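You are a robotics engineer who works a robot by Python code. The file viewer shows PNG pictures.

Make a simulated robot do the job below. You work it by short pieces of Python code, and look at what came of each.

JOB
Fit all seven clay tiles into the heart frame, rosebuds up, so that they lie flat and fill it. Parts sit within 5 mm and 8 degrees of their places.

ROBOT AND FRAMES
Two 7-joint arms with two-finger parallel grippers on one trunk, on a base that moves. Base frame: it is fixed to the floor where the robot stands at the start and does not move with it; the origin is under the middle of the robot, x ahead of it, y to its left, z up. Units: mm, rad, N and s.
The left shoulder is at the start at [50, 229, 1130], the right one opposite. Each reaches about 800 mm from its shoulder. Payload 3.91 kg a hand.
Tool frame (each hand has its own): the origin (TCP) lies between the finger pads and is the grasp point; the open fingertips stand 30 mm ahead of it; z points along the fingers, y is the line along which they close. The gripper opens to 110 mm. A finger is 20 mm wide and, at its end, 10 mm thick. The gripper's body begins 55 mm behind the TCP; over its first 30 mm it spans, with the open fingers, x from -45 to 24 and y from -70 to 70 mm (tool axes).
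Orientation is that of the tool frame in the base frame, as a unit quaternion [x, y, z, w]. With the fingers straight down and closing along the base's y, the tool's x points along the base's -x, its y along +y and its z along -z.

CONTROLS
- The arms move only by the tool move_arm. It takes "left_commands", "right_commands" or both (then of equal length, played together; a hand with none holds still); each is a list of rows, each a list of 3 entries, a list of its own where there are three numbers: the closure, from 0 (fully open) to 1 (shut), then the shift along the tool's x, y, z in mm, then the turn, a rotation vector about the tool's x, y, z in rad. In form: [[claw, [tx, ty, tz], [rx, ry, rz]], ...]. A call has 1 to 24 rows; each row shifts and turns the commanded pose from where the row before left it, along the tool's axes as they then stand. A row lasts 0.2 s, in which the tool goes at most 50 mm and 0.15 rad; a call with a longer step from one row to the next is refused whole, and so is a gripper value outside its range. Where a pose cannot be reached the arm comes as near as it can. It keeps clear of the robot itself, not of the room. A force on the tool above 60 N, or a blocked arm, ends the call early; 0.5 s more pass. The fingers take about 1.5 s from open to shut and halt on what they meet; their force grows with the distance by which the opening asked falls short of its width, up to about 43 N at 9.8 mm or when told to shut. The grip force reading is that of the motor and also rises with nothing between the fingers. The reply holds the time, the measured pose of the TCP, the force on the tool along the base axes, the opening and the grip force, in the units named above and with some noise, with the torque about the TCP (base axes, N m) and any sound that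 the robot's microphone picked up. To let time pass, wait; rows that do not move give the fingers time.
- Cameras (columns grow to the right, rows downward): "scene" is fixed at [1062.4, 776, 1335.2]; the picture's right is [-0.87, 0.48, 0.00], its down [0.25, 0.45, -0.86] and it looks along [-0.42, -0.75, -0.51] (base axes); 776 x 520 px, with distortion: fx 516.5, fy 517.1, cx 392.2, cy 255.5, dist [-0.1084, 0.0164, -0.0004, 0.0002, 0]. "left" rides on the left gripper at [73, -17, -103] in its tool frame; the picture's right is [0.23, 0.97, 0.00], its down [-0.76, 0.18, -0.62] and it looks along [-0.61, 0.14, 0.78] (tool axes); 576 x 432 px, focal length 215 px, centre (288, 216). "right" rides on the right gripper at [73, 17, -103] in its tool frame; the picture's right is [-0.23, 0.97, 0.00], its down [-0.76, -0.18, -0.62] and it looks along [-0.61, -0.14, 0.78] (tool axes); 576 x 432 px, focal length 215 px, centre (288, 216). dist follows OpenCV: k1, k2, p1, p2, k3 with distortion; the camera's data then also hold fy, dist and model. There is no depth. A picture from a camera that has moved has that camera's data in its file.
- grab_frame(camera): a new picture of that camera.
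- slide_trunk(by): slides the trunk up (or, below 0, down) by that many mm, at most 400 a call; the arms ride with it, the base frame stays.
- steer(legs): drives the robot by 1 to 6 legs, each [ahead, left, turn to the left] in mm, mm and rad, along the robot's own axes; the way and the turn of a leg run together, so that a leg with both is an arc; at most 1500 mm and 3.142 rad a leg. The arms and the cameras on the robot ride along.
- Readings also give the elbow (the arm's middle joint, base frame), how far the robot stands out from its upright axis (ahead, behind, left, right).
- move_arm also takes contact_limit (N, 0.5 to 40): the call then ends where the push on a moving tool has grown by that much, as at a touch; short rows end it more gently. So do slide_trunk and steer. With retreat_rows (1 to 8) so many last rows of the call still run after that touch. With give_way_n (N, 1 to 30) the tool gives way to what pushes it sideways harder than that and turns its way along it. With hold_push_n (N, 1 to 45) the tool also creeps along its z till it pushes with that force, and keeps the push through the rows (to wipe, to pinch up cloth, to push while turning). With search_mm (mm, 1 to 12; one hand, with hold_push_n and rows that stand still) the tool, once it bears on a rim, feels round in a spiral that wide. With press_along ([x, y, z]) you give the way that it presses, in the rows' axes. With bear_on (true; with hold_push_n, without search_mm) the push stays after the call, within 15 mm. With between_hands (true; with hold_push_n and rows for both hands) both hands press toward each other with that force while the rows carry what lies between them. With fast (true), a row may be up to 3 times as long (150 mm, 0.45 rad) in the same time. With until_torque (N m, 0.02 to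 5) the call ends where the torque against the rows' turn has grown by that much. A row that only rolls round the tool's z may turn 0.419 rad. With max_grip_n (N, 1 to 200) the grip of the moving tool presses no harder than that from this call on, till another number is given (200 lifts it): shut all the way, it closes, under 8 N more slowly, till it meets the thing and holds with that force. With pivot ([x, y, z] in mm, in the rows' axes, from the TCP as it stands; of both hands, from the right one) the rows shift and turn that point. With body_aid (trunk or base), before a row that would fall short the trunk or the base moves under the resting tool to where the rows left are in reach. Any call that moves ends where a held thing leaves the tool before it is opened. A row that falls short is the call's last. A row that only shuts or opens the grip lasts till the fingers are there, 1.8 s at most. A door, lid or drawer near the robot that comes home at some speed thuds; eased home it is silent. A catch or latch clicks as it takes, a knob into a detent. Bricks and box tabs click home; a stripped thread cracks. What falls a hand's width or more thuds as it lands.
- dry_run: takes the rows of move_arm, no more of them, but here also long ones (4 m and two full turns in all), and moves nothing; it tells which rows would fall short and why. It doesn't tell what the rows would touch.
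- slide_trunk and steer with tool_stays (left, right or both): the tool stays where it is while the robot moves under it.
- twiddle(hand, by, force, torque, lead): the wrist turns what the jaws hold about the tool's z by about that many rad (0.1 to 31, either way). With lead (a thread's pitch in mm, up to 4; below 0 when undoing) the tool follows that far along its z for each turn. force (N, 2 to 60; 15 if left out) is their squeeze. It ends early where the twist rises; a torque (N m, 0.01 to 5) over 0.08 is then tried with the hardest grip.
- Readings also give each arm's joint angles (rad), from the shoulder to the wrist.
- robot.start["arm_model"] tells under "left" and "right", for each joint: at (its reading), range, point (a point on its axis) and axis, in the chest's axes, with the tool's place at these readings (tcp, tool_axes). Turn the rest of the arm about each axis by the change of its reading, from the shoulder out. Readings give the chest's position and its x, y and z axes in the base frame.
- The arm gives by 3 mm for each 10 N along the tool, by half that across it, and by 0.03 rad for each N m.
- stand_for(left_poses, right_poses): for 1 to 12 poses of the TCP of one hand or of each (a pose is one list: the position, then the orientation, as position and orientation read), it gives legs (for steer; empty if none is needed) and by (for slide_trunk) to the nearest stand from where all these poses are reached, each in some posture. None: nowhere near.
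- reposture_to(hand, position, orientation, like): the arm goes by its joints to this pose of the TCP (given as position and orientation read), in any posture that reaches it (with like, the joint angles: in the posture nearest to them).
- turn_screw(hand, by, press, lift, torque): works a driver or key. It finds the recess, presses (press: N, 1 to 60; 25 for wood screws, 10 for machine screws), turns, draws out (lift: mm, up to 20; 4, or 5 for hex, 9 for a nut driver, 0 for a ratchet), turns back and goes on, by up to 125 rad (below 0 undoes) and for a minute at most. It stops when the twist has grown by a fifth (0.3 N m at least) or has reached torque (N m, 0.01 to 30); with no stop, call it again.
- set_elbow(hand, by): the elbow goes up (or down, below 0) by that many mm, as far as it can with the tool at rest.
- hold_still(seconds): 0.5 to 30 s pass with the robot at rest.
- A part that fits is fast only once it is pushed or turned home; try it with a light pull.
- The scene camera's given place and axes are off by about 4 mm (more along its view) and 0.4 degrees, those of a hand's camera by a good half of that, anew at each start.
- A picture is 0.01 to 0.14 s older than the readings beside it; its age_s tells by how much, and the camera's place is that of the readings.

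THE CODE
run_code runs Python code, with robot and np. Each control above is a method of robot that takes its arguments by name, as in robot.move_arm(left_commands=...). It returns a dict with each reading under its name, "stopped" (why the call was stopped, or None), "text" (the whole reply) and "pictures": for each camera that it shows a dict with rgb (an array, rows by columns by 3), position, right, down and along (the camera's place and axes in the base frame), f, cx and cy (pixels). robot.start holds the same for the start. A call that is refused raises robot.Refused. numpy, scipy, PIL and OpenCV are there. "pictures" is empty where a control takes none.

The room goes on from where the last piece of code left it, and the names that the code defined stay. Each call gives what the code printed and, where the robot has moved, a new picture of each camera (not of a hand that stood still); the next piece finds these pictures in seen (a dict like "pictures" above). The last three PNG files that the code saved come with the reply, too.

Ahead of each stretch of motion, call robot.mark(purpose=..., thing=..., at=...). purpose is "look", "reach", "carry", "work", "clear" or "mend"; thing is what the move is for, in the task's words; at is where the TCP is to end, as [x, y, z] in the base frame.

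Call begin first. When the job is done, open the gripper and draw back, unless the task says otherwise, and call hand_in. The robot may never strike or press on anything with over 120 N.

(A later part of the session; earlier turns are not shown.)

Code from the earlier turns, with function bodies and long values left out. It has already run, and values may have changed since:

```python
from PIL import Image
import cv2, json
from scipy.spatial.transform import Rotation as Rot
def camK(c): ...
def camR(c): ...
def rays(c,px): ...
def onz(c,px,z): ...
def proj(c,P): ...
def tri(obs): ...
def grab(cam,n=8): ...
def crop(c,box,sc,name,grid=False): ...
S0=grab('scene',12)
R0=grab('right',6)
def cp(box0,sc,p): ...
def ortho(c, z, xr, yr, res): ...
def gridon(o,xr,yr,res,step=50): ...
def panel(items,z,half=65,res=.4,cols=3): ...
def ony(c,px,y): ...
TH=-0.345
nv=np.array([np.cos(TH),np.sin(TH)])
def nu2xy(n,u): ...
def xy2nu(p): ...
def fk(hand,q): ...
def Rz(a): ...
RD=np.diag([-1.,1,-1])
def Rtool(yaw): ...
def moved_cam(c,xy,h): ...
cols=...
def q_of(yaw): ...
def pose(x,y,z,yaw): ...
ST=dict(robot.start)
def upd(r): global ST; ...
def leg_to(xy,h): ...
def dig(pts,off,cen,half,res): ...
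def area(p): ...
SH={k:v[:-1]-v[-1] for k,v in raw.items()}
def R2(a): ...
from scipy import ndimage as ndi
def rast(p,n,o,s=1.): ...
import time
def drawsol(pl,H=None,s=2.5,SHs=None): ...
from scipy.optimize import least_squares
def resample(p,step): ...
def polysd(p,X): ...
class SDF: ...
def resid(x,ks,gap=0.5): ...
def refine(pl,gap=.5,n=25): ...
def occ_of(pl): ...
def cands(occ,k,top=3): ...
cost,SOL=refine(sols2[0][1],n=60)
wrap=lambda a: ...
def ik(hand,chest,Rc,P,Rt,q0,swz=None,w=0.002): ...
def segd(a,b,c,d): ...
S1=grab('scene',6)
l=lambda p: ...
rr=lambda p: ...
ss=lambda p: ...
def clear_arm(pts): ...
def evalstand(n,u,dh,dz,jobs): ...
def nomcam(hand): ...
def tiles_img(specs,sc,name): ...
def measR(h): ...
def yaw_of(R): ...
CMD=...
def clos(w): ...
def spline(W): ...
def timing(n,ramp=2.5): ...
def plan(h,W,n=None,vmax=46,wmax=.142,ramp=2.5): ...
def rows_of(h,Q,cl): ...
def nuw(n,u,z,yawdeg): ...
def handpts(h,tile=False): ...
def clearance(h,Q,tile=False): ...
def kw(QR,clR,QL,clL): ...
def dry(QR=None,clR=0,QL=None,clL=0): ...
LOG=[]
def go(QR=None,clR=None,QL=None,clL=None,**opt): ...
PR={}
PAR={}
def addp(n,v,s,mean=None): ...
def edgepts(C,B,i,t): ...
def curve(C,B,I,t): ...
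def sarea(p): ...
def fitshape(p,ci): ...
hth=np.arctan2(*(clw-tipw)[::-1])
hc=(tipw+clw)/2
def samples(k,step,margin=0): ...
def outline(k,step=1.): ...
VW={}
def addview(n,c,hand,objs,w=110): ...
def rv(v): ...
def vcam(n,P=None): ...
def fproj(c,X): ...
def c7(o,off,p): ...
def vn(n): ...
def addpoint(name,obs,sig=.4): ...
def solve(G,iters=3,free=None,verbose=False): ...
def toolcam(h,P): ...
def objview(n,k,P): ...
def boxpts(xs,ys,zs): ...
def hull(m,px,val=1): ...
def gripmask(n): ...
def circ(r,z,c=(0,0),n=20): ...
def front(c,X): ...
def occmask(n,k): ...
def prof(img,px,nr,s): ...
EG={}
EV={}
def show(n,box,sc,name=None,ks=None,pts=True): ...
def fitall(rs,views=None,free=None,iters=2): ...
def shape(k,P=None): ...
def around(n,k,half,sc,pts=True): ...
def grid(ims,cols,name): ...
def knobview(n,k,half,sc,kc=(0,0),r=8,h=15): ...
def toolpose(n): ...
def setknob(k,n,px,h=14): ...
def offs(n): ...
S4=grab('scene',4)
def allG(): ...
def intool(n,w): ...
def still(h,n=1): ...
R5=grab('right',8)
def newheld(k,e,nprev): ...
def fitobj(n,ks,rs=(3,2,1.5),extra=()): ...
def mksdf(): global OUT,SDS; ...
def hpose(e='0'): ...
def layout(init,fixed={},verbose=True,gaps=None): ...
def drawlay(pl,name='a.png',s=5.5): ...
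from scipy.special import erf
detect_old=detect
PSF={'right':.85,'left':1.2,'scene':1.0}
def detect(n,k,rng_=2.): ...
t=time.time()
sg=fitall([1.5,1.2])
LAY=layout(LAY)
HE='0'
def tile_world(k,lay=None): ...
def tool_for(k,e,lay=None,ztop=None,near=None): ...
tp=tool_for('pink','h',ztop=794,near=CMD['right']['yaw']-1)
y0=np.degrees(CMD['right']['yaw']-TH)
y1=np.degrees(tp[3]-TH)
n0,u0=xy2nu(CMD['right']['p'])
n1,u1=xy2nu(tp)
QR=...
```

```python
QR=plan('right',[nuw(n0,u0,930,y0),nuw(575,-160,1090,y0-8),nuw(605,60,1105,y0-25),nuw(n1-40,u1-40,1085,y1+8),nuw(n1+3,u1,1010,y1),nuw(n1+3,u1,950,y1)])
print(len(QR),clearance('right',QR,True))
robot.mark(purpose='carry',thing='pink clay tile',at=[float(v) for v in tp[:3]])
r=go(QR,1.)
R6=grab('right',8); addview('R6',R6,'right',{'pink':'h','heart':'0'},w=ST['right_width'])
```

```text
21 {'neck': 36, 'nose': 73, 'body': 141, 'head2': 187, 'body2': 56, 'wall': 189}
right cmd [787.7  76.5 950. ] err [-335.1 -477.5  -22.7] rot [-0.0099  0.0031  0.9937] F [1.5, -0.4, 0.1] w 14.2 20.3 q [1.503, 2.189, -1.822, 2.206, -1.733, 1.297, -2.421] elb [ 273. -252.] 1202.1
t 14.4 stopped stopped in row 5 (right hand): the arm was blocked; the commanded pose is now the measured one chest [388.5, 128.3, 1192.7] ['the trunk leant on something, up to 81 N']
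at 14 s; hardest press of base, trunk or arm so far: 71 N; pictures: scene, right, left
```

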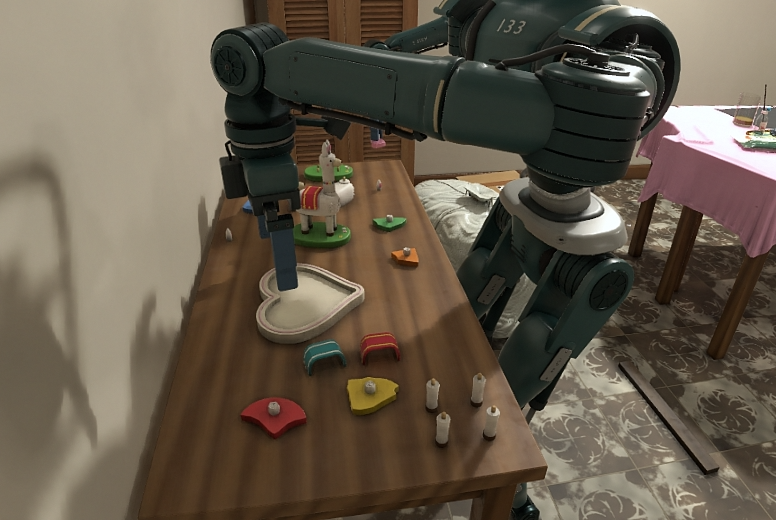

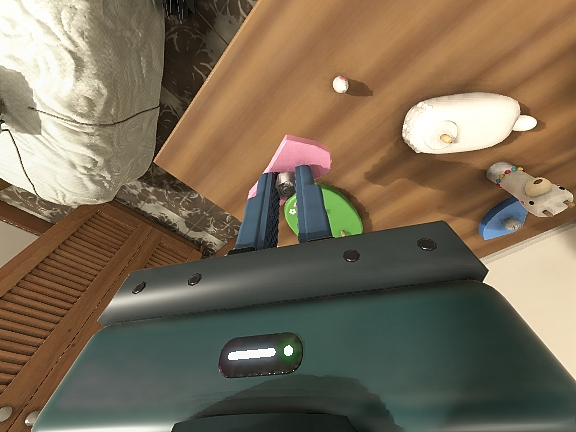

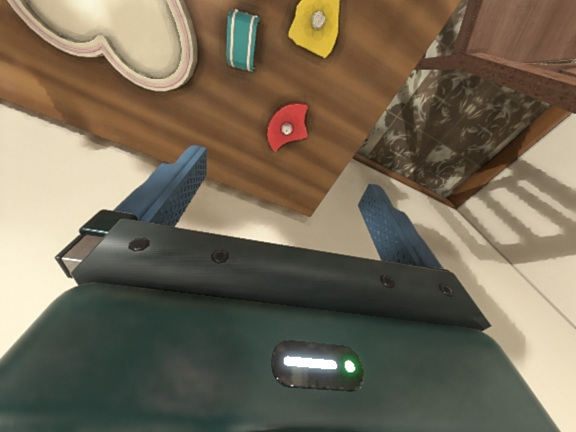

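```python
print(r['text'])
S6=grab('scene',8); L6=grab('left',4)
a=np.clip(S4['rgb'],0,255).astype(np.uint8)[100:440,400:680]; b=np.clip(S6['rgb'],0,255).astype(np.uint8)[100:440,400:680]
im=np.hstack([a,b]).astype(float); im=255*(im/255)**.7
Image.fromarray(cv2.resize(im.astype(np.uint8),None,fx=2.7,fy=2.7,interpolation=cv2.INTER_CUBIC)).save('a.png')
d=np.abs(S6['rgb']/S6['rgb'].mean()-S4['rgb']/S4['rgb'].mean()).mean(2)
Image.fromarray(np.clip(d*600,0,255).astype(np.uint8)).resize((1552,1040)).save('b.png')
```

```text
t: 14.4
left_position: [932.4, 275.6, 1055.8]
left_orientation: [0.068, 0.998, -0.001, -0.001]
left_contact_force: [-0.2, 0.1, 0.4]
left_torque: [0.02, -0.01, 0.01]
left_width: 110.1
left_grasp_force: 0.0
left_joint angles: [1.684, 0.857, -1.573, 1.595, -1.491, 1.653, -2.318]
left_elbow: [746.2, 510.3, 1219.0]
right_position: [452.6, -401.0, 927.3]
right_orientation: [0.436, 0.9, -0.004, 0.003]
right_contact_force: [1.5, -0.4, 0.1]
right_torque: [-0.02, 0.0, 0.01]
right_width: 14.2
right_grasp_force: 20.3
right_joint angles: [1.503, 2.189, -1.822, 2.206, -1.733, 1.297, -2.421]
right_elbow: [171.3, -329.6, 1202.1]
right joints allow a turn about the tool's z of: [5.585, -0.524]
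the trunk leant on something, up to 81 N
trunk travel left (down, up): [-414.0, 89.0]
robot x, y, heading: [388.5, 128.6, -0.216]
stands out: [548.0, 295.0, 513.0, 562.0]
chest position: [388.5, 128.3, 1192.7]
chest axes: [[0.9767, -0.2145, 0.0004], [0.2145, 0.9767, -0.0001], [-0.0003, 0.0001, 1.0]]
hardest press of base, trunk or arm so far: 71 N
stops so far: 1
stopped in row 5 (right hand): the arm was blocked; the commanded pose is now the measured one
at 14 s; hardest press of base, trunk or arm so far: 71 N; pictures: a.png, b.png
```

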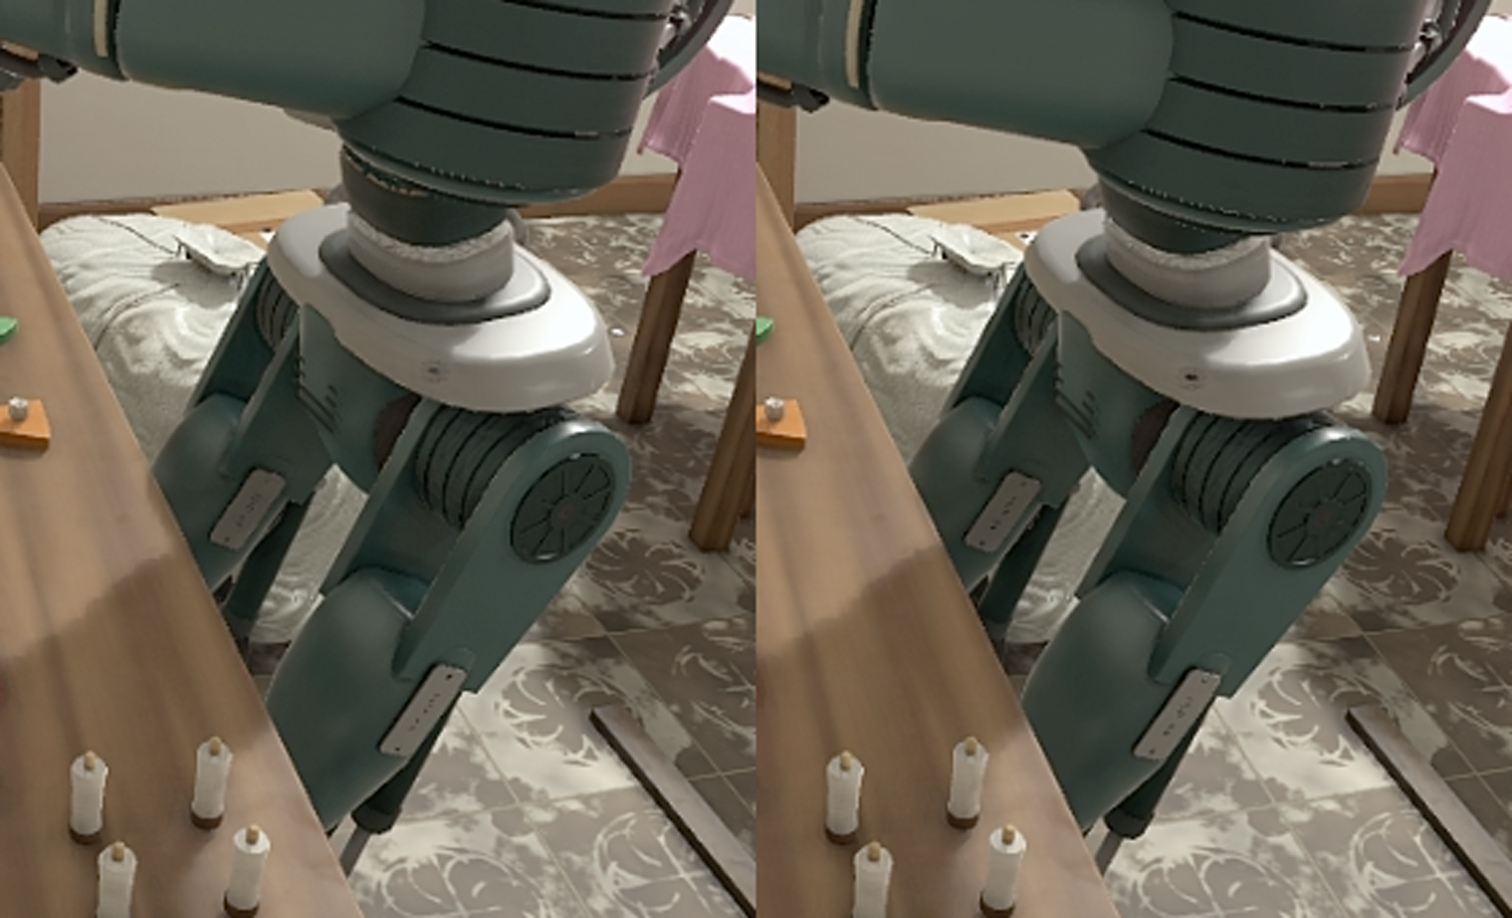

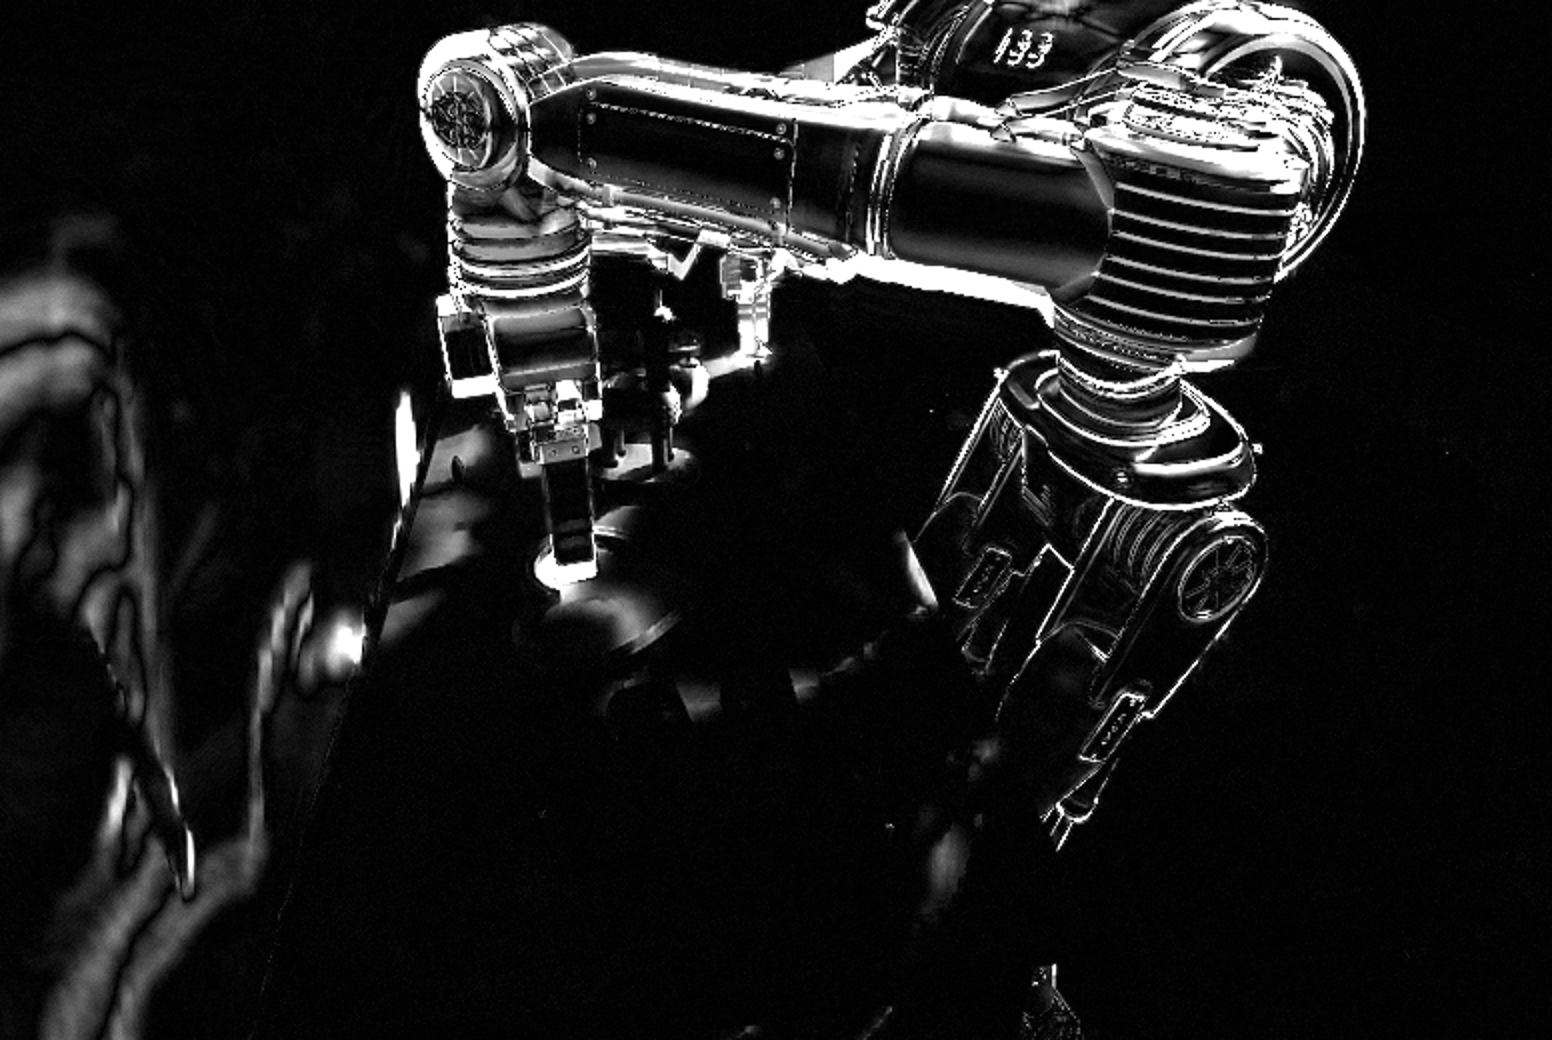

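```python
R6=VW.pop('R6')['c']; PAR.pop('VR6'); PR.pop('VR6')
def resync(h,cam=None):
    CMD[h]['p']=np.array(ST[h+'_position'],float); CMD[h]['yaw']=CMD[h]['yaw']+wrap(yaw_of(measR(h))-CMD[h]['yaw'])
for h in ('left','right'): resync(h)
print(CMD)
cs=vcam('S0')
def inrobot(px,lat,xy,hd):
    d=rays(cs,px)@Rz(hd); o=Rz(hd).T@(cs['position']-np.r_[xy,0]); t=(lat-o[1])/d[:,1]; return o+d*t[:,None], d
for nm,px,lat in (('left',[(501.5,359.3),(508,340),(518,322),(530,300)],130),('right',[(457,270),(464,259),(472,252),(482,230)],-130)):
    P,d=inrobot(px,lat,[388.5,128.5],-.216)
    W=P@Rz(-.216).T+[388.5,128.5,0]
    print(nm,np.c_[P,W[:,:2]@nv].round(0),d[0].round(2))
print('table edge n',[xy2nu(p).round() for p in onz(cs,[(546,468),(466,300),(402,160)],778)])
crop(S0,(420,440,600,520),7,'a.png'); crop(R0,(110,60,290,160),7,'b.png')
print('edge thickness',[ (onz(cs,[(546,468)],778)), ])
```

```text
{'left': {'p': array([ 932.4,  275.6, 1055.8]), 'yaw': np.float64(-0.13606422673583968), 'cl': 0.0}, 'right': {'p': array([ 452.6, -401. ,  927.3]), 'yaw': np.float64(-0.902231436562623), 'cl': 1.0}}
left [[103. 130. 652. 407.]
 [ 95. 130. 699. 400.]
 [ 80. 130. 738. 384.]
 [ 62. 130. 784. 367.]] [-0.4  -0.63 -0.66]
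right [[  90. -130.  695.  428.]
 [  74. -130.  721.  413.]
 [  56. -130.  737.  394.]
 [  36. -130.  790.  375.]] [-0.36 -0.77 -0.53]
table edge n [array([479., 727.]), array([479., 362.]), array([ 467., -363.])]
edge thickness [array([[696.828 , 521.6588, 778.    ]])]
at 14 s; hardest press of base, trunk or arm so far: 71 N; pictures: a.png, b.png
```

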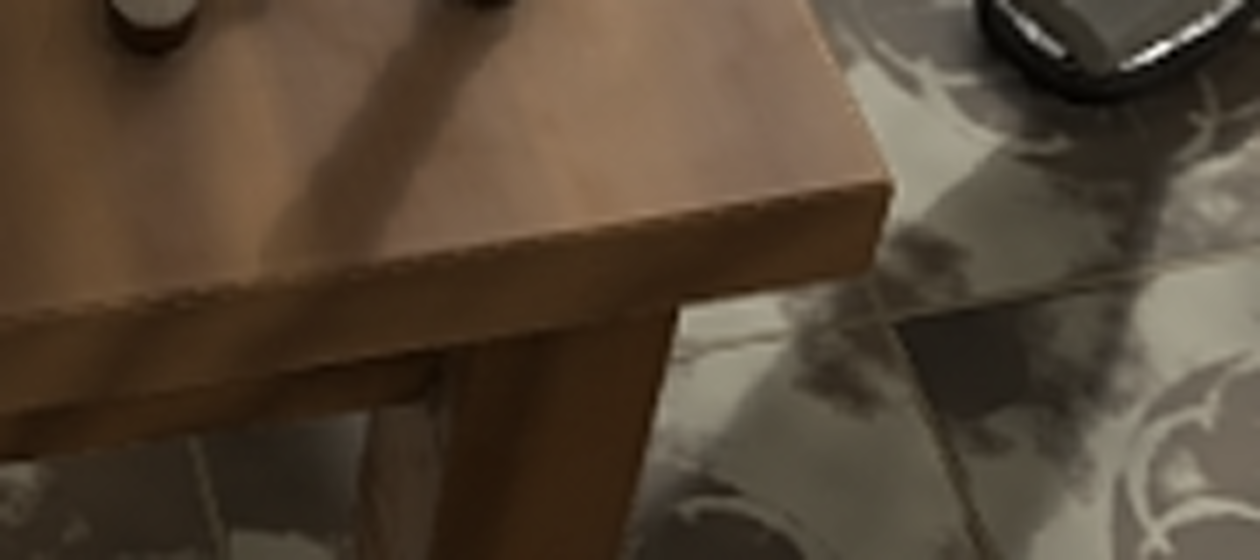

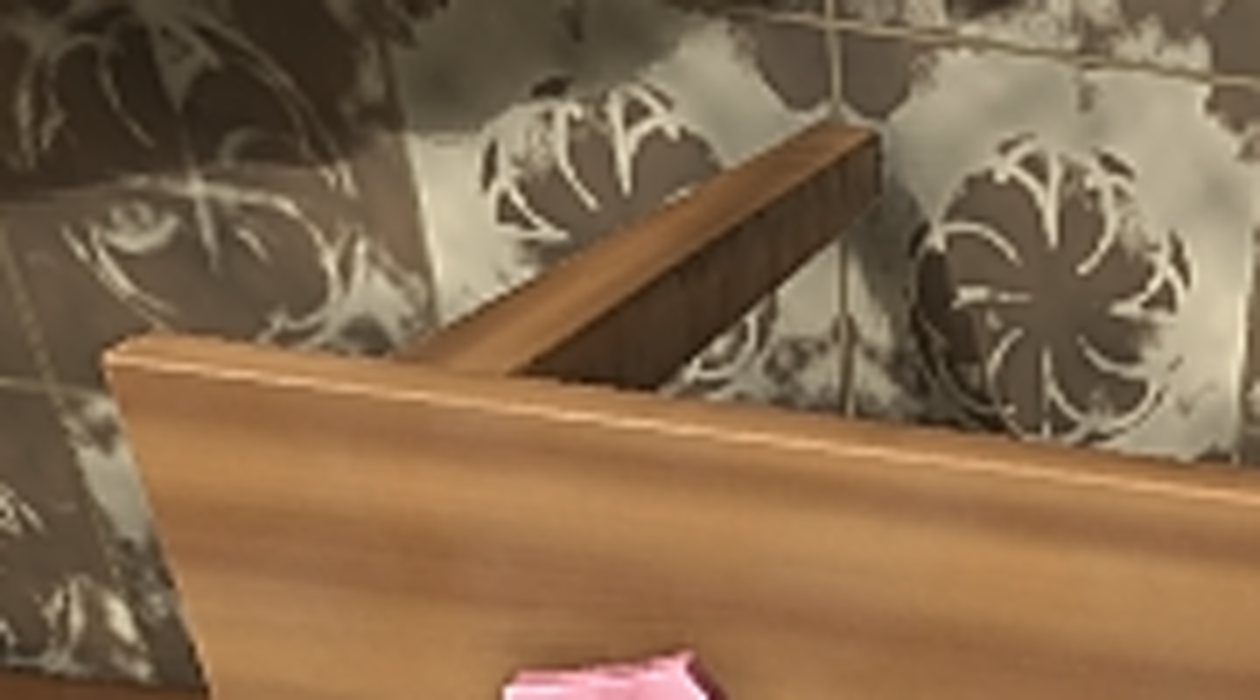

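```python
print(QR[:8].round(2))
t_,R_,pts,_=fk('right',ST['right_joint angles']); print(pts.round(),t_.round())
Wp=pts@np.array(ST['chest axes'])+ST['chest position']; print(Wp.round(), proj(cs,Wp).round())
im=np.vstack([255*(np.clip(c['rgb'],0,255)[0:160,330:700]/255)**.6 for c in (S4,S6)]).astype(np.uint8)
Image.fromarray(cv2.resize(im,None,fx=3.6,fy=3.6,interpolation=cv2.INTER_CUBIC)).save('a.png')
im=np.vstack([255*(np.clip(c['rgb'],0,255)[0:200,400:776]/255)**.6 for c in (S0,S1)]).astype(np.uint8)
Image.fromarray(cv2.resize(im,None,fx=3,fy=3,interpolation=cv2.INTER_CUBIC)).save('b.png')
```

```text
[[ 443.48 -416.76  836.5    -0.87]
 [ 444.78 -414.6   868.87   -0.87]
 [ 449.05 -407.45  913.16   -0.89]
 [ 456.42 -394.94  955.81   -0.91]
 [ 467.06 -376.6   995.55   -0.94]
 [ 480.98 -352.14 1030.7    -0.99]
 [ 497.89 -321.67 1059.19   -1.04]
 [ 517.16 -286.29 1079.26   -1.09]]
[[  50. -165.    0.]
 [  50. -229.    0.]
 [  -4. -305.    4.]
 [-114. -493.    6.]
 [ -22. -510.  -22.]
 [ 175. -503.  -77.]
 [ 175. -504. -132.]] [ 176. -505. -267.]
[[ 402.  -43. 1193.]
 [ 388. -106. 1193.]
 [ 319. -169. 1196.]
 [ 172. -329. 1199.]
 [ 258. -365. 1170.]
 [ 452. -401. 1116.]
 [ 452. -401. 1061.]] [[485.  36.]
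 [471.  32.]
 [480.  25.]
 [488.  14.]
 [451.  26.]
 [376.  52.]
 [376.  74.]]
at 14 s; hardest press of base, trunk or arm so far: 71 N; pictures: a.png, b.png
```

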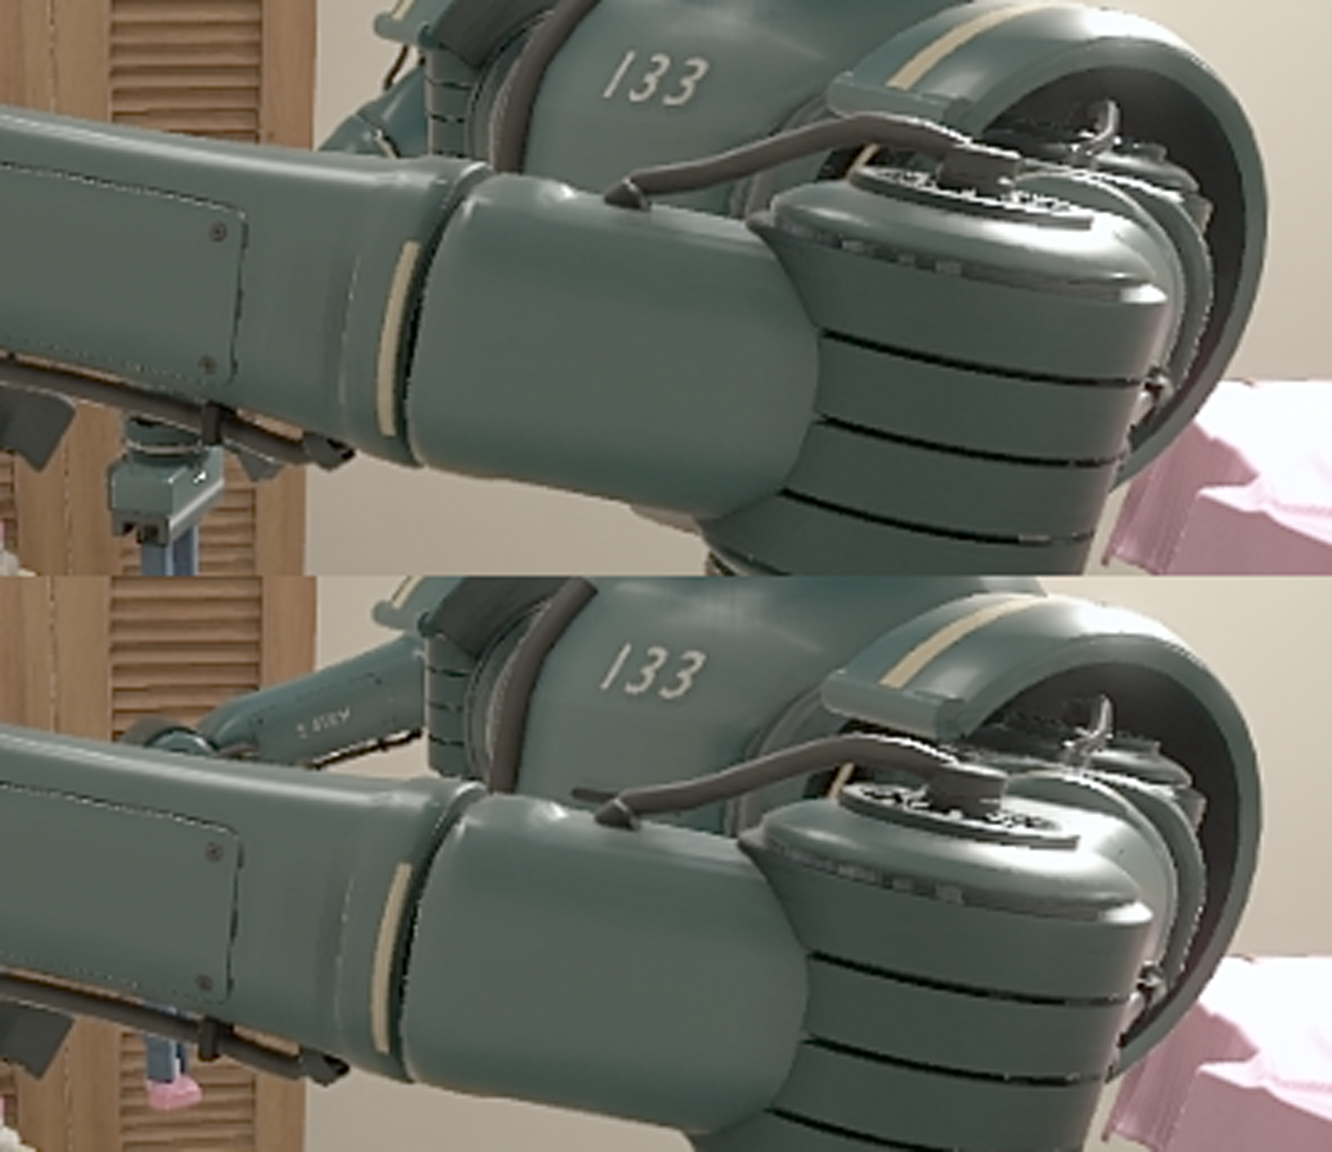

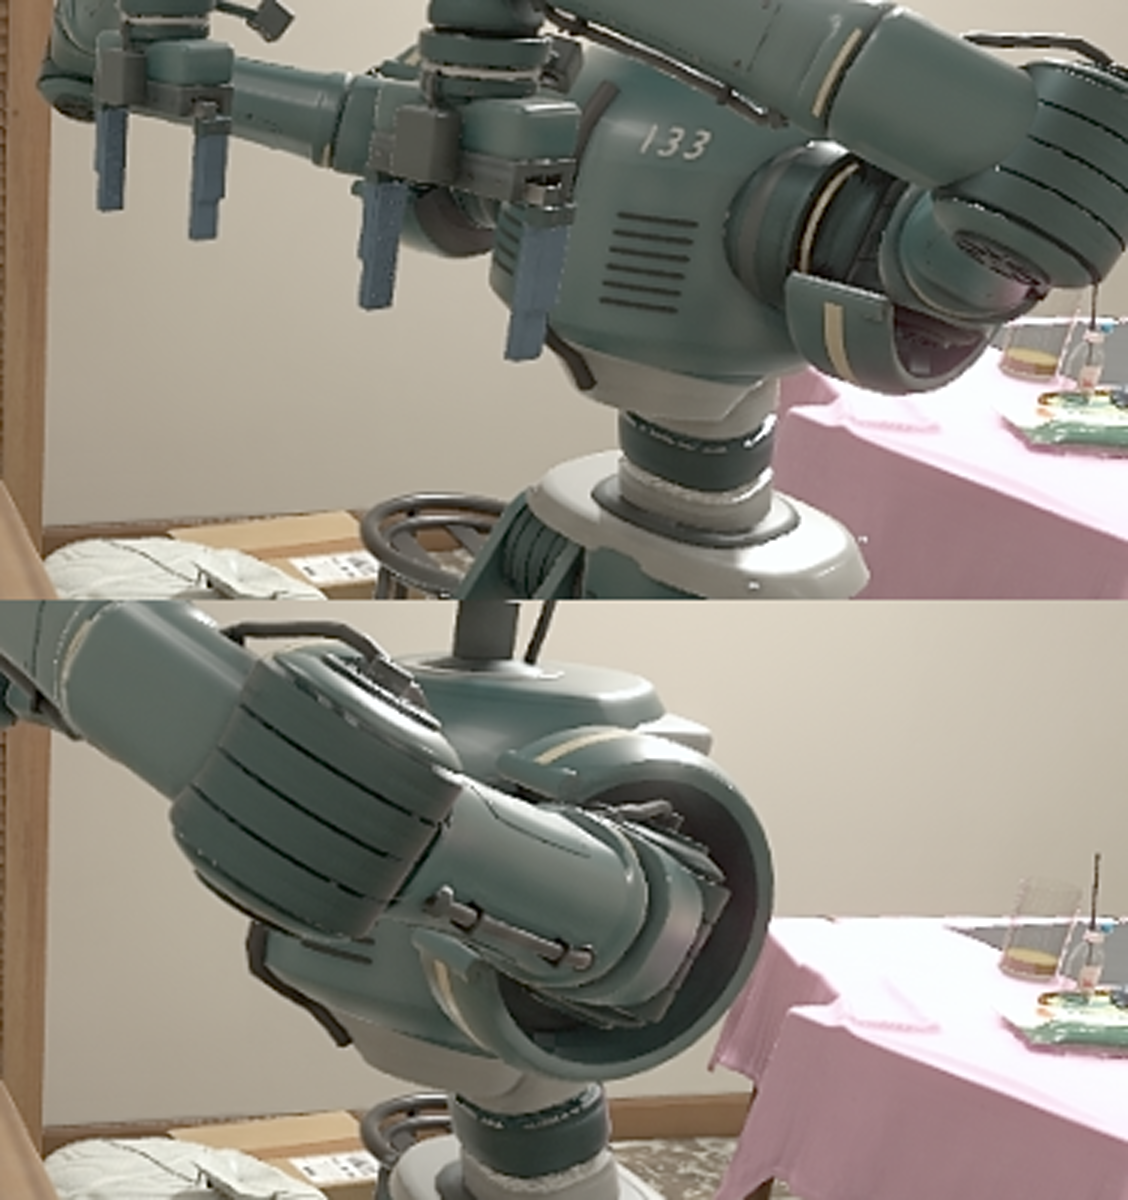

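```python
robot.mark(purpose='mend',thing='room between the trunk and the table',at=[float(v) for v in CMD['right']['p']])
r=upd(robot.steer(legs=[[-25.,0.,0.]],tool_stays='both')); print(r['text'])
if r['stopped'] is None:
    r=upd(robot.slide_trunk(by=-50,tool_stays='both')); print(r['text'])
for h in ('left','right'): resync(h)
```

```text
t: 15.7
left_position: [934.1, 276.5, 1054.0]
left_orientation: [0.068, 0.998, -0.001, -0.001]
left_contact_force: [0.0, -0.4, -0.4]
left_torque: [-0.01, 0.02, -0.01]
left_width: 110.1
left_grasp_force: 0.0
left_joint angles: [1.679, 0.791, -1.571, 1.468, -1.499, 1.655, -2.381]
left_elbow: [732.3, 500.4, 1217.9]
right_position: [453.5, -402.9, 926.5]
right_orientation: [0.436, 0.9, -0.004, 0.003]
right_contact_force: [0.6, 0.8, 0.0]
right_torque: [0.03, -0.03, 0.01]
right_width: 14.2
right_grasp_force: 20.5
right_joint angles: [1.503, 2.098, -1.808, 2.164, -1.719, 1.302, -2.374]
right_elbow: [171.5, -340.2, 1199.4]
trunk travel left (down, up): [-413.0, 90.0]
robot x, y, heading: [363.7, 134.1, -0.219]
stands out: [574.0, 295.0, 497.0, 566.0]
chest position: [364.1, 133.9, 1194.1]
chest axes: [[0.9767, -0.2145, -0.0003], [0.2145, 0.9767, 0.0001], [0.0002, -0.0001, 1.0]]
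hardest press of base, trunk or arm so far: 71 N
stops so far: 1
t: 17.1
left_position: [933.6, 276.8, 1055.3]
left_orientation: [0.068, 0.998, -0.002, -0.001]
left_contact_force: [0.1, -0.2, 0.1]
left_torque: [0.0, 0.04, 0.0]
left_width: 110.1
left_grasp_force: 0.1
left_joint angles: [1.759, 0.77, -1.539, 1.428, -1.456, 1.751, -2.389]
left_elbow: [732.2, 490.8, 1187.9]
right_position: [450.6, -402.6, 928.0]
right_orientation: [0.436, 0.9, -0.004, 0.003]
right_contact_force: [-0.5, 0.4, -0.1]
right_torque: [-0.01, 0.0, -0.01]
right_width: 14.2
right_grasp_force: 20.7
right_joint angles: [1.525, 2.136, -1.646, 2.196, -1.625, 1.461, -2.395]
right_elbow: [161.4, -335.6, 1150.2]
trunk travel left (down, up): [-363.0, 140.0]
robot x, y, heading: [363.6, 134.1, -0.219]
stands out: [573.0, 295.0, 493.0, 563.0]
chest position: [364.0, 132.6, 1144.9]
chest axes: [[0.9767, -0.2145, 0.0001], [0.2145, 0.9767, 0.0], [-0.0001, 0.0, 1.0]]
hardest press of base, trunk or arm so far: 71 N
stops so far: 1
at 17 s; hardest press of base, trunk or arm so far: 71 N; pictures: scene
```

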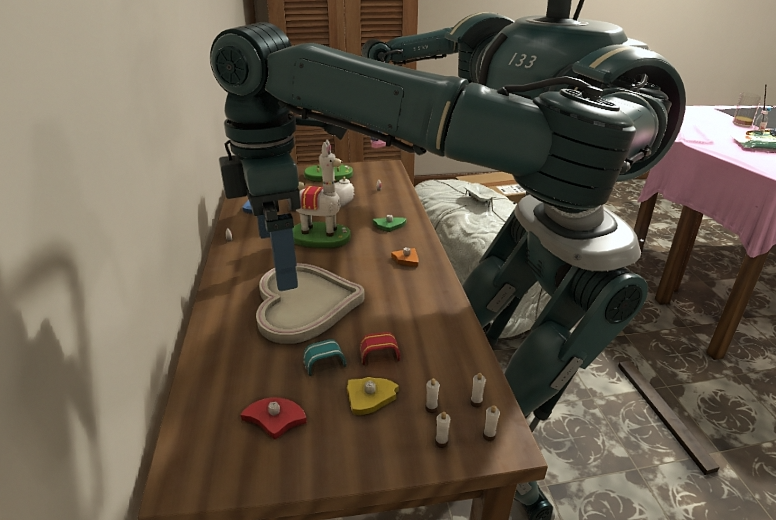

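```python
def resync(h):
    R=measR(h); y=CMD[h]['yaw']+wrap(yaw_of(R)-CMD[h]['yaw'])
    CMD[h].update(p=np.array(ST[h+'_position'],float),yaw=y,tilt=Rot.from_matrix(R@Rtool(y).T).as_rotvec())
def rows_of(h,Q,cl):
    p=CMD[h]['p'].copy(); tl=np.array(CMD[h].get('tilt',np.zeros(3))); R=rv(tl)@Rtool(CMD[h]['yaw']); rows=[]; cl=np.broadcast_to(cl,len(Q)); m=min(len(Q),4)
    for i,(q,c) in enumerate(zip(Q,cl)):
        Rn=rv(tl*max(0,1-(i+1)/m))@Rtool(q[3])
        rows.append([float(c),[float(v) for v in R.T@(q[:3]-p)],[float(v) for v in Rot.from_matrix(R.T@Rn).as_rotvec()]]); p=q[:3]; R=Rn
    return rows
def go(QR=None,clR=None,QL=None,clL=None,**opt):
    clR=CMD['right']['cl'] if clR is None else clR; clL=CMD['left']['cl'] if clL is None else clL
    r=upd(robot.move_arm(**kw(QR,clR,QL,clL),**opt))
    for h,Q,cl in (('right',QR,clR),('left',QL,clL)):
        if Q is None: continue
        CMD[h]=dict(p=Q[-1][:3].copy(),yaw=Q[-1][3],cl=float(np.ravel(cl)[-1]))
        R=measR(h)
        print(h,'cmd',CMD[h]['p'].round(1),'err',(np.array(r[h+'_position'])-CMD[h]['p']).round(1),'rot',Rot.from_matrix(R@Rtool(CMD[h]['yaw']).T).as_rotvec().round(4),'F',r[h+'_contact_force'],'w',r[h+'_width'],r[h+'_grasp_force'],'q',r[h+'_joint angles'],'elb',xy2nu(r[h+'_elbow']).round(),r[h+'_elbow'][2])
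        if r['stopped']: resync(h)
    print('t',r['t'],'stopped',r['stopped'],'chest',r['chest position'],[l for l in r['text'].split('\n') if (':' not in l or 'sound' in l or 'heard' in l or 'short' in l)])
    LOG.append(({h:dict(v) for h,v in CMD.items()},{k:v for k,v in r.items() if k!='pictures'}))
    return r
def armpts(h): return fk(h,ST[h+'_joint angles'])[2]@np.array(ST['chest axes'])+ST['chest position']
for h in ('left','right'): resync(h)
CMD['right']['p']=np.array([452.3,-402.2,927.3]); CMD['left']['p']=np.array([933.4,276.3,1055.]); CMD['left']['tilt']=np.zeros(3)
print(CMD)
n0,u0=xy2nu(CMD['right']['p']); y0=np.degrees(CMD['right']['yaw']-TH)
QR=plan('right',[nuw(575,-190,990,y0-4),nuw(590,-90,1045,y0-14),nuw(598,0,1050,y0-22)],vmax=40)
print(len(QR),clearance('right',QR,True)); dry(QR,1.)
robot.mark(purpose='carry',thing='pink clay tile',at=[float(v) for v in tp[:3]])
r=go(QR,1.)
```

```text
{'left': {'p': array([ 933.4,  276.3, 1055. ]), 'yaw': np.float64(-0.1360658003228324), 'cl': 0.0, 'tilt': array([0., 0., 0.])}, 'right': {'p': array([ 452.3, -402.2,  927.3]), 'yaw': np.float64(-0.902231436562623), 'cl': 1.0, 'tilt': array([-0.0098, -0.0019, -0.    ])}}
9 {'neck': 53, 'nose': 67, 'body': 120, 'head2': 161, 'body2': 83, 'wall': 288}
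every row is in reach
right cmd [ 562.8 -202.2 1050. ] err [-1.1 -0.8  1. ] rot [-0.0012 -0.0016 -0.0008] F [0.0, 0.0, -0.7] w 14.2 20.2 q [1.59, 1.412, -1.141, 2.459, -1.213, 1.845, -0.972] elb [ 481. -263.] 1153.4
t 19.4 stopped None chest [364.5, 133.5, 1143.3] []
at 19 s; hardest press of base, trunk or arm so far: 71 N; pictures: scene, right
```

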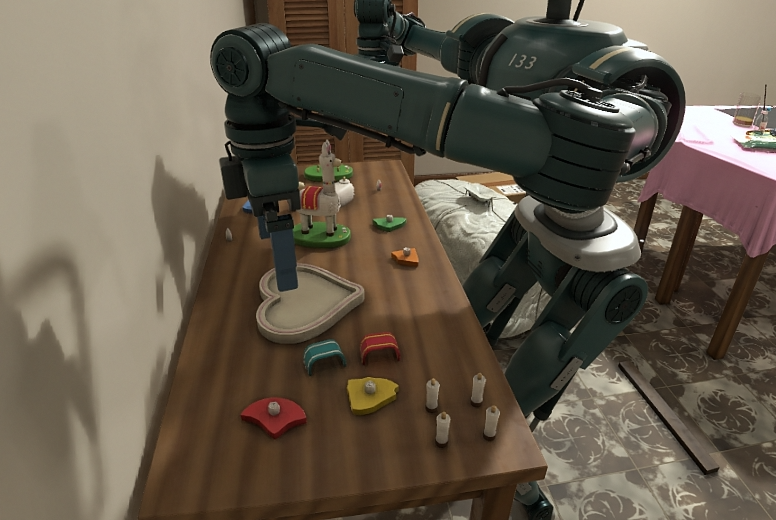

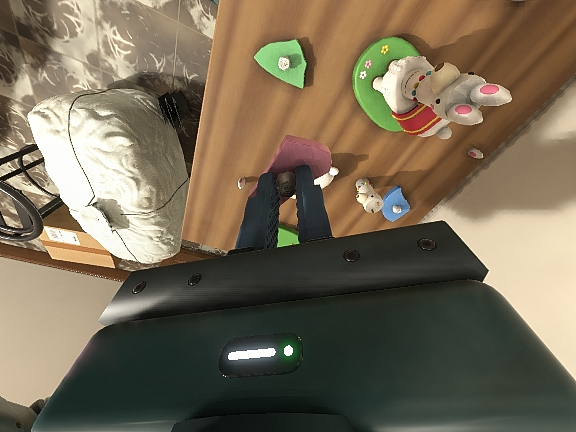

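```python
R7=grab('right',6); addview('R7',R7,'right',{'pink':'h','green':'0','blue':'0'},w=ST['right_width'])
y0=np.degrees(CMD['right']['yaw']-TH)
QR=plan('right',[nuw(603,130,1052,y0-12),nuw(650,280,1040,y1+8),nuw(n1+3,u1,990,y1),nuw(n1+3,u1,940,y1)],vmax=44)
print(len(QR),clearance('right',QR,True)); dry(QR,1.)
r=go(QR,1.)
print('arm clearance',clear_arm(armpts('right')))
R8=grab('right',8); addview('R8',R8,'right',{'pink':'h','heart':'0'},w=ST['right_width'])
```

```text
12 {'neck': 9, 'nose': 25, 'body': 94, 'head2': 183, 'body2': 166, 'wall': 189}
every row is in reach
right cmd [787.7  76.5 940. ] err [-3.6  0.7  0. ] rot [0.0016 0.0012 0.0041] F [0.4, -0.5, -0.2] w 14.2 20.5 q [1.557, 0.157, -1.59, 1.58, -1.583, 1.55, -0.04] elb [688.  39.] 1136.0
t 22.3 stopped None chest [364.3, 132.8, 1141.8] []
arm clearance 59.1899403064759
at 22 s; hardest press of base, trunk or arm so far: 71 N; pictures: scene, right
```

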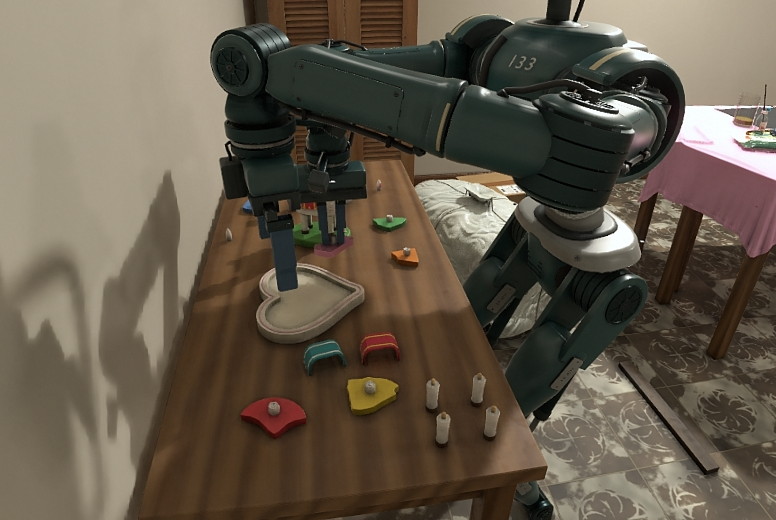

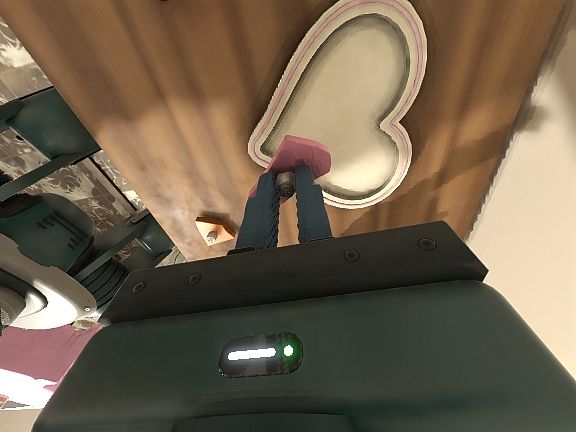

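```python
r=upd(robot.set_elbow(hand='right',by=55)); print(r['text'])
print('arm clearance',clear_arm(armpts('right')))
R9=grab('right',8); addview('R9',R9,'right',{'pink':'h','heart':'0'},w=ST['right_width'])
def fitviews(ns,rs=(2.5,1.5,1.2)):
    for r_ in rs:
        for n in ns:
            for k in VW[n]['objs']: detect(n,k,r_)
        sg=solve(allG(),2)
    return sg
sg=fitviews(['R7','R8','R9'])
for n in ('zs','hw','Mright','Tpinkh','Theart0','VR7','VR8','VR9'): print(n,PAR[n],sg[n])
print(offs('R9'),Rot.from_matrix(toolpose('R9')[1]@Rtool(CMD['right']['yaw']).T).as_rotvec())
show('R9',(230,0,440,215),5,'a.png')
```

```text
t: 23.3
left_position: [933.8, 276.7, 1055.2]
left_orientation: [0.068, 0.998, -0.001, -0.001]
left_contact_force: [-0.4, 0.2, 0.0]
left_torque: [0.01, -0.01, 0.02]
left_width: 110.1
left_grasp_force: 0.1
left_joint angles: [1.754, 0.768, -1.527, 1.426, -1.461, 1.759, -2.389]
left_elbow: [733.5, 494.8, 1184.9]
right_position: [784.2, 77.0, 940.5]
right_orientation: [0.811, 0.585, 0.0, -0.001]
right_contact_force: [-0.2, 0.4, -0.8]
right_torque: [0.0, -0.04, -0.01]
right_width: 14.2
right_grasp_force: 20.7
right_joint angles: [1.728, 0.136, -1.792, 1.58, -1.412, 1.37, -0.054]
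right_elbow: [658.7, -189.4, 1185.7]
trunk travel left (down, up): [-363.0, 140.0]
robot x, y, heading: [363.6, 134.1, -0.219]
stands out: [573.0, 295.0, 493.0, 309.0]
chest position: [363.0, 133.9, 1143.4]
chest axes: [[0.9767, -0.2145, 0.0001], [0.2145, 0.9767, 0.0], [-0.0001, 0.0, 1.0]]
hardest press of base, trunk or arm so far: 71 N
stops so far: 1
arm clearance 99.87666479373445
zs [778.8985 788.2626 797.4931 782.9135] [0.5001 0.4514 0.4576 0.5777]
hw [14.6089  8.404 ] [0.0473 0.0466]
Mright [ 0.6932 -0.1972 -1.5932  0.0027 -0.0007 -0.0001] [0.2686 0.2896 0.3954 0.001  0.0008 0.0009]
Tpinkh [-1.5121 -3.0626 34.7062  0.0032  0.0022  0.8713] [0.8757 0.8679 0.1479 0.0039 0.0039 0.0117]
Theart0 [809.2398  54.3172  -0.3484] [0.91   0.4132 0.0009]
VR7 [-0.0842 -0.319  -0.0897 -0.0008 -0.0001  0.0006] [0.3727 0.4044 0.4071 0.0009 0.0009 0.001 ]
VR8 [ 0.2123  0.3556  0.5486  0.0011 -0.0005 -0.0007] [0.3409 0.3415 0.2791 0.0009 0.0009 0.0009]
VR9 [ 0.2397  0.3421  0.3896  0.001  -0.0008 -0.0005] [0.3411 0.3416 0.2792 0.0009 0.0009 0.0009]
[-2.0111  1.7455 -0.2495] [0.0033 0.0014 0.0022]
at 23 s; hardest press of base, trunk or arm so far: 71 N; pictures: scene, a.png
```

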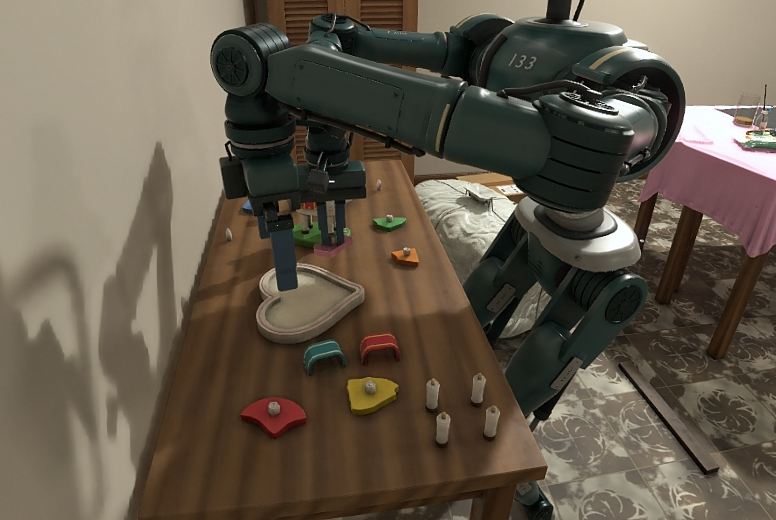

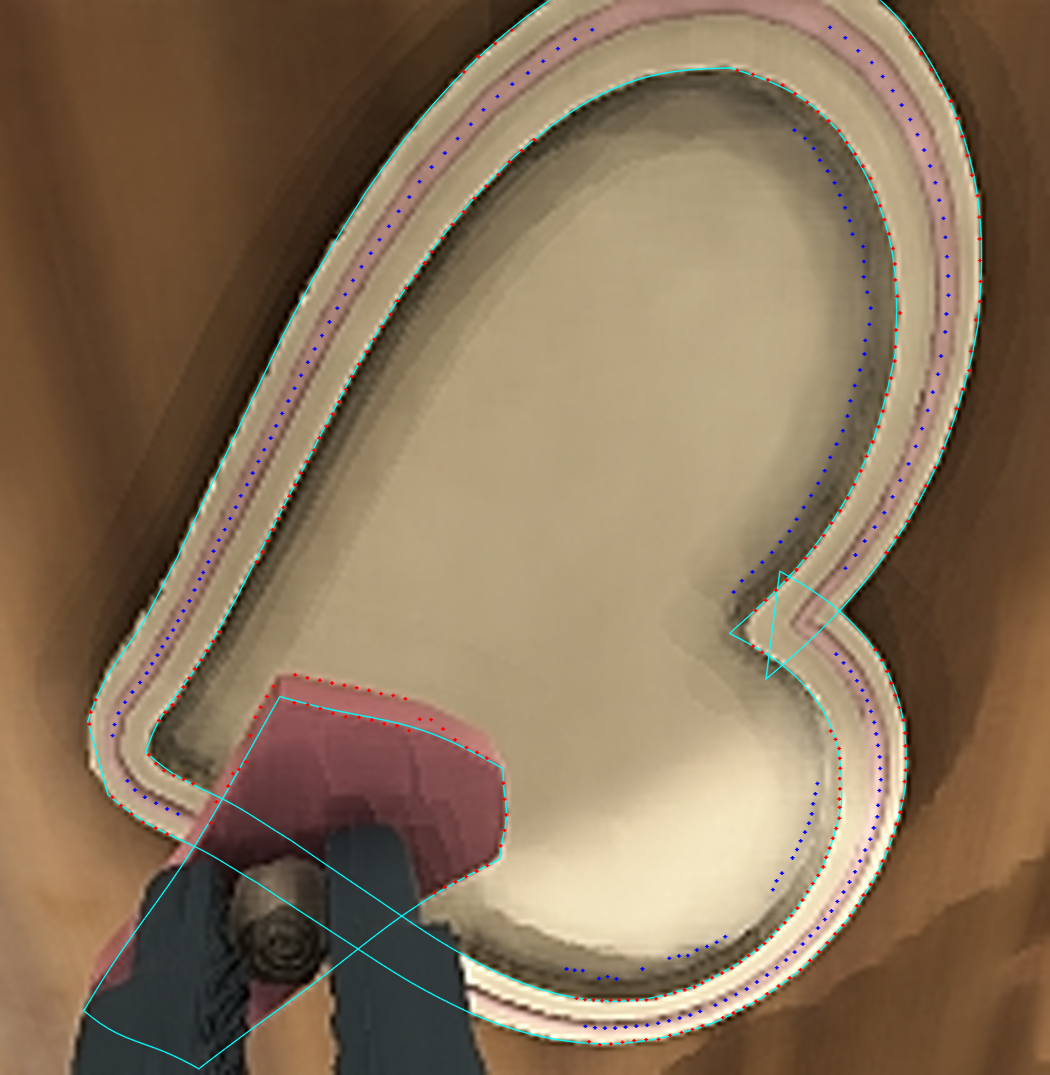

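```python
mksdf(); LAY=layout(LAY,verbose=False)
PLACED={}
def seat(k,gw=.5,gt=.6,verbose=True):
    S=curve(*shape(k),*samples(k,2.,2.))[0]; nm=['wall']+[j for j in PLACED if j!=k]
    def D(a,p,pl):
        W=S@R2(a).T+p; return np.array([-SDS['heart'](W)]+[SDS[j]((W-pl[j][1])@R2(pl[j][0])) for j in nm[1:]])
    d0=D(*LAY[k],LAY); j=d0.argmin(0); use=d0.min(0)<2.0; ar=np.arange(len(S)); g_=np.where(j==0,gw,gt)
    def f(x):
        d=D(x[0]/30,x[1:],PLACED)[j,ar]; return np.r_[(d-g_)[use],3*np.minimum(d-.2,0)[use],.15*(x-[LAY[k][0]*30,*LAY[k][1]])]
    s=least_squares(f,[LAY[k][0]*30,*LAY[k][1]],diff_step=1e-3); a,p=s.x[0]/30,s.x[1:]
    if verbose: print(k,'seat vs nominal',(p-LAY[k][1]).round(2),round(np.degrees(a-LAY[k][0]),2)); gaps(k,(a,p))
    return a,p
def gaps(k,ap,pl=None):
    pl=PLACED if pl is None else pl
    S=curve(*shape(k),*samples(k,2.,2.))[0]; nm=['wall']+[j for j in pl if j!=k]
    def D(a,p,pl):
        W=S@R2(a).T+p; return np.array([-SDS['heart'](W)]+[SDS[j]((W-pl[j][1])@R2(pl[j][0])) for j in nm[1:]])
    d0=D(*LAY[k],LAY); j=d0.argmin(0); use=d0.min(0)<2.0; d=D(*ap,pl)
    print('   gaps:',*['%s %.1f/%.1f/%.1f'%(nm[q],d[q][m].min(),d[q][m].mean(),d[q][m].max()) for q in range(len(nm)) for m in [use&(j==q)] if m.sum()>1],sep=' | ')
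def held_now(n,k):
    p,R=toolpose(n); c,Rl,t=objview(n,k,PAR); Rw=R@Rl; w=p+R@t; ha,hp_=hpose(VW[n]['objs'].get('heart',HE))
    a=np.arctan2(Rw[1,0],Rw[0,0]); return (wrap(a-ha),(w[:2]-hp_)@R2(ha)),w,Rot.from_matrix(Rw@Rz(-a)).as_rotvec()
def cmd_for(n,k,ap,ztop):
    h=VW[n]['hand']; (a0,p0),w,tilt=held_now(n,k); ha,hp_=hpose(VW[n]['objs'].get('heart',HE))
    da=wrap(ap[0]-a0); wt=np.r_[R2(ha)@ap[1]+hp_,ztop]; arm=w-toolpose(n)[0]
    return np.r_[CMD[h]['p']+wt-w-(Rz(da)@arm-arm),CMD[h]['yaw']+da]
ap=seat('pink'); ZT=793.3
q=cmd_for('R9','pink',(ap[0],ap[1]+[1.5,0]),ZT+18); print(q,CMD['right'])
QR=plan('right',[[*q[:2],q[2]+40,q[3]],q],vmax=35)
r=go(QR,1.); print('arm clearance',clear_arm(armpts('right')))
def snap(n,h,objs,k=8):
    c=grab(h,k); addview(n,c,h,objs,w=ST[h+'_width'] if h!='scene' else 0); return c
snap('R10','right',{'pink':'h','heart':'0'}); sg=fitviews(['R10'])
for n in ('zs','Tpinkh','Theart0','VR10'): print(n,PAR[n],sg[n])
cur,w,tilt=held_now('R10','pink'); print(cur,ap,w,tilt); gaps('pink',cur)
show('R10',(210,60,400,240),6,'a.png')
```

```text
pink seat vs nominal [-1.1  -0.23] -0.75
   gaps: | wall 0.2/0.5/0.9
[787.4382  76.2296 846.2525  -1.9079] {'p': array([787.6731,  76.5053, 940.    ]), 'yaw': np.float64(-1.895922938986648), 'cl': 1.0}
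right cmd [787.4  76.2 846.3] err [-1.9  0.7  0. ] rot [-0.0044 -0.0007  0.0061] F [0.6, 0.8, -0.2] w 14.2 20.6 q [1.569, 0.099, -1.908, 1.52, -1.56, 1.237, -0.033] elb [686.  60.] 1134.1
t 24.6 stopped None chest [363.1, 133.9, 1143.3] []
arm clearance 41.178325847255294
zs [778.9963 788.4752 797.7103 784.8376] [0.4708 0.4268 0.4295 0.4794]
Tpinkh [-1.4351 -3.0255 34.702   0.0035  0.0026  0.8702] [0.8718 0.8661 0.1477 0.0039 0.0039 0.0113]
Theart0 [809.0512  54.3456  -0.3485] [0.8906 0.3969 0.0009]
VR10 [ 0.3919 -0.4382  0.4761 -0.0003 -0.0014  0.0016] [0.2931 0.3129 0.2455 0.001  0.0009 0.0008]
(np.float64(-0.683460477594068), array([-32.2006,  12.4131])) (np.float64(-0.6860440988371485), array([-35.0107,  12.5685])) [783.0244  77.0077 811.1921] [ 0.0002 -0.0072  0.    ]
   gaps: | wall 2.3/2.6/3.0
at 25 s; hardest press of base, trunk or arm so far: 71 N; pictures: scene, right, a.png
```

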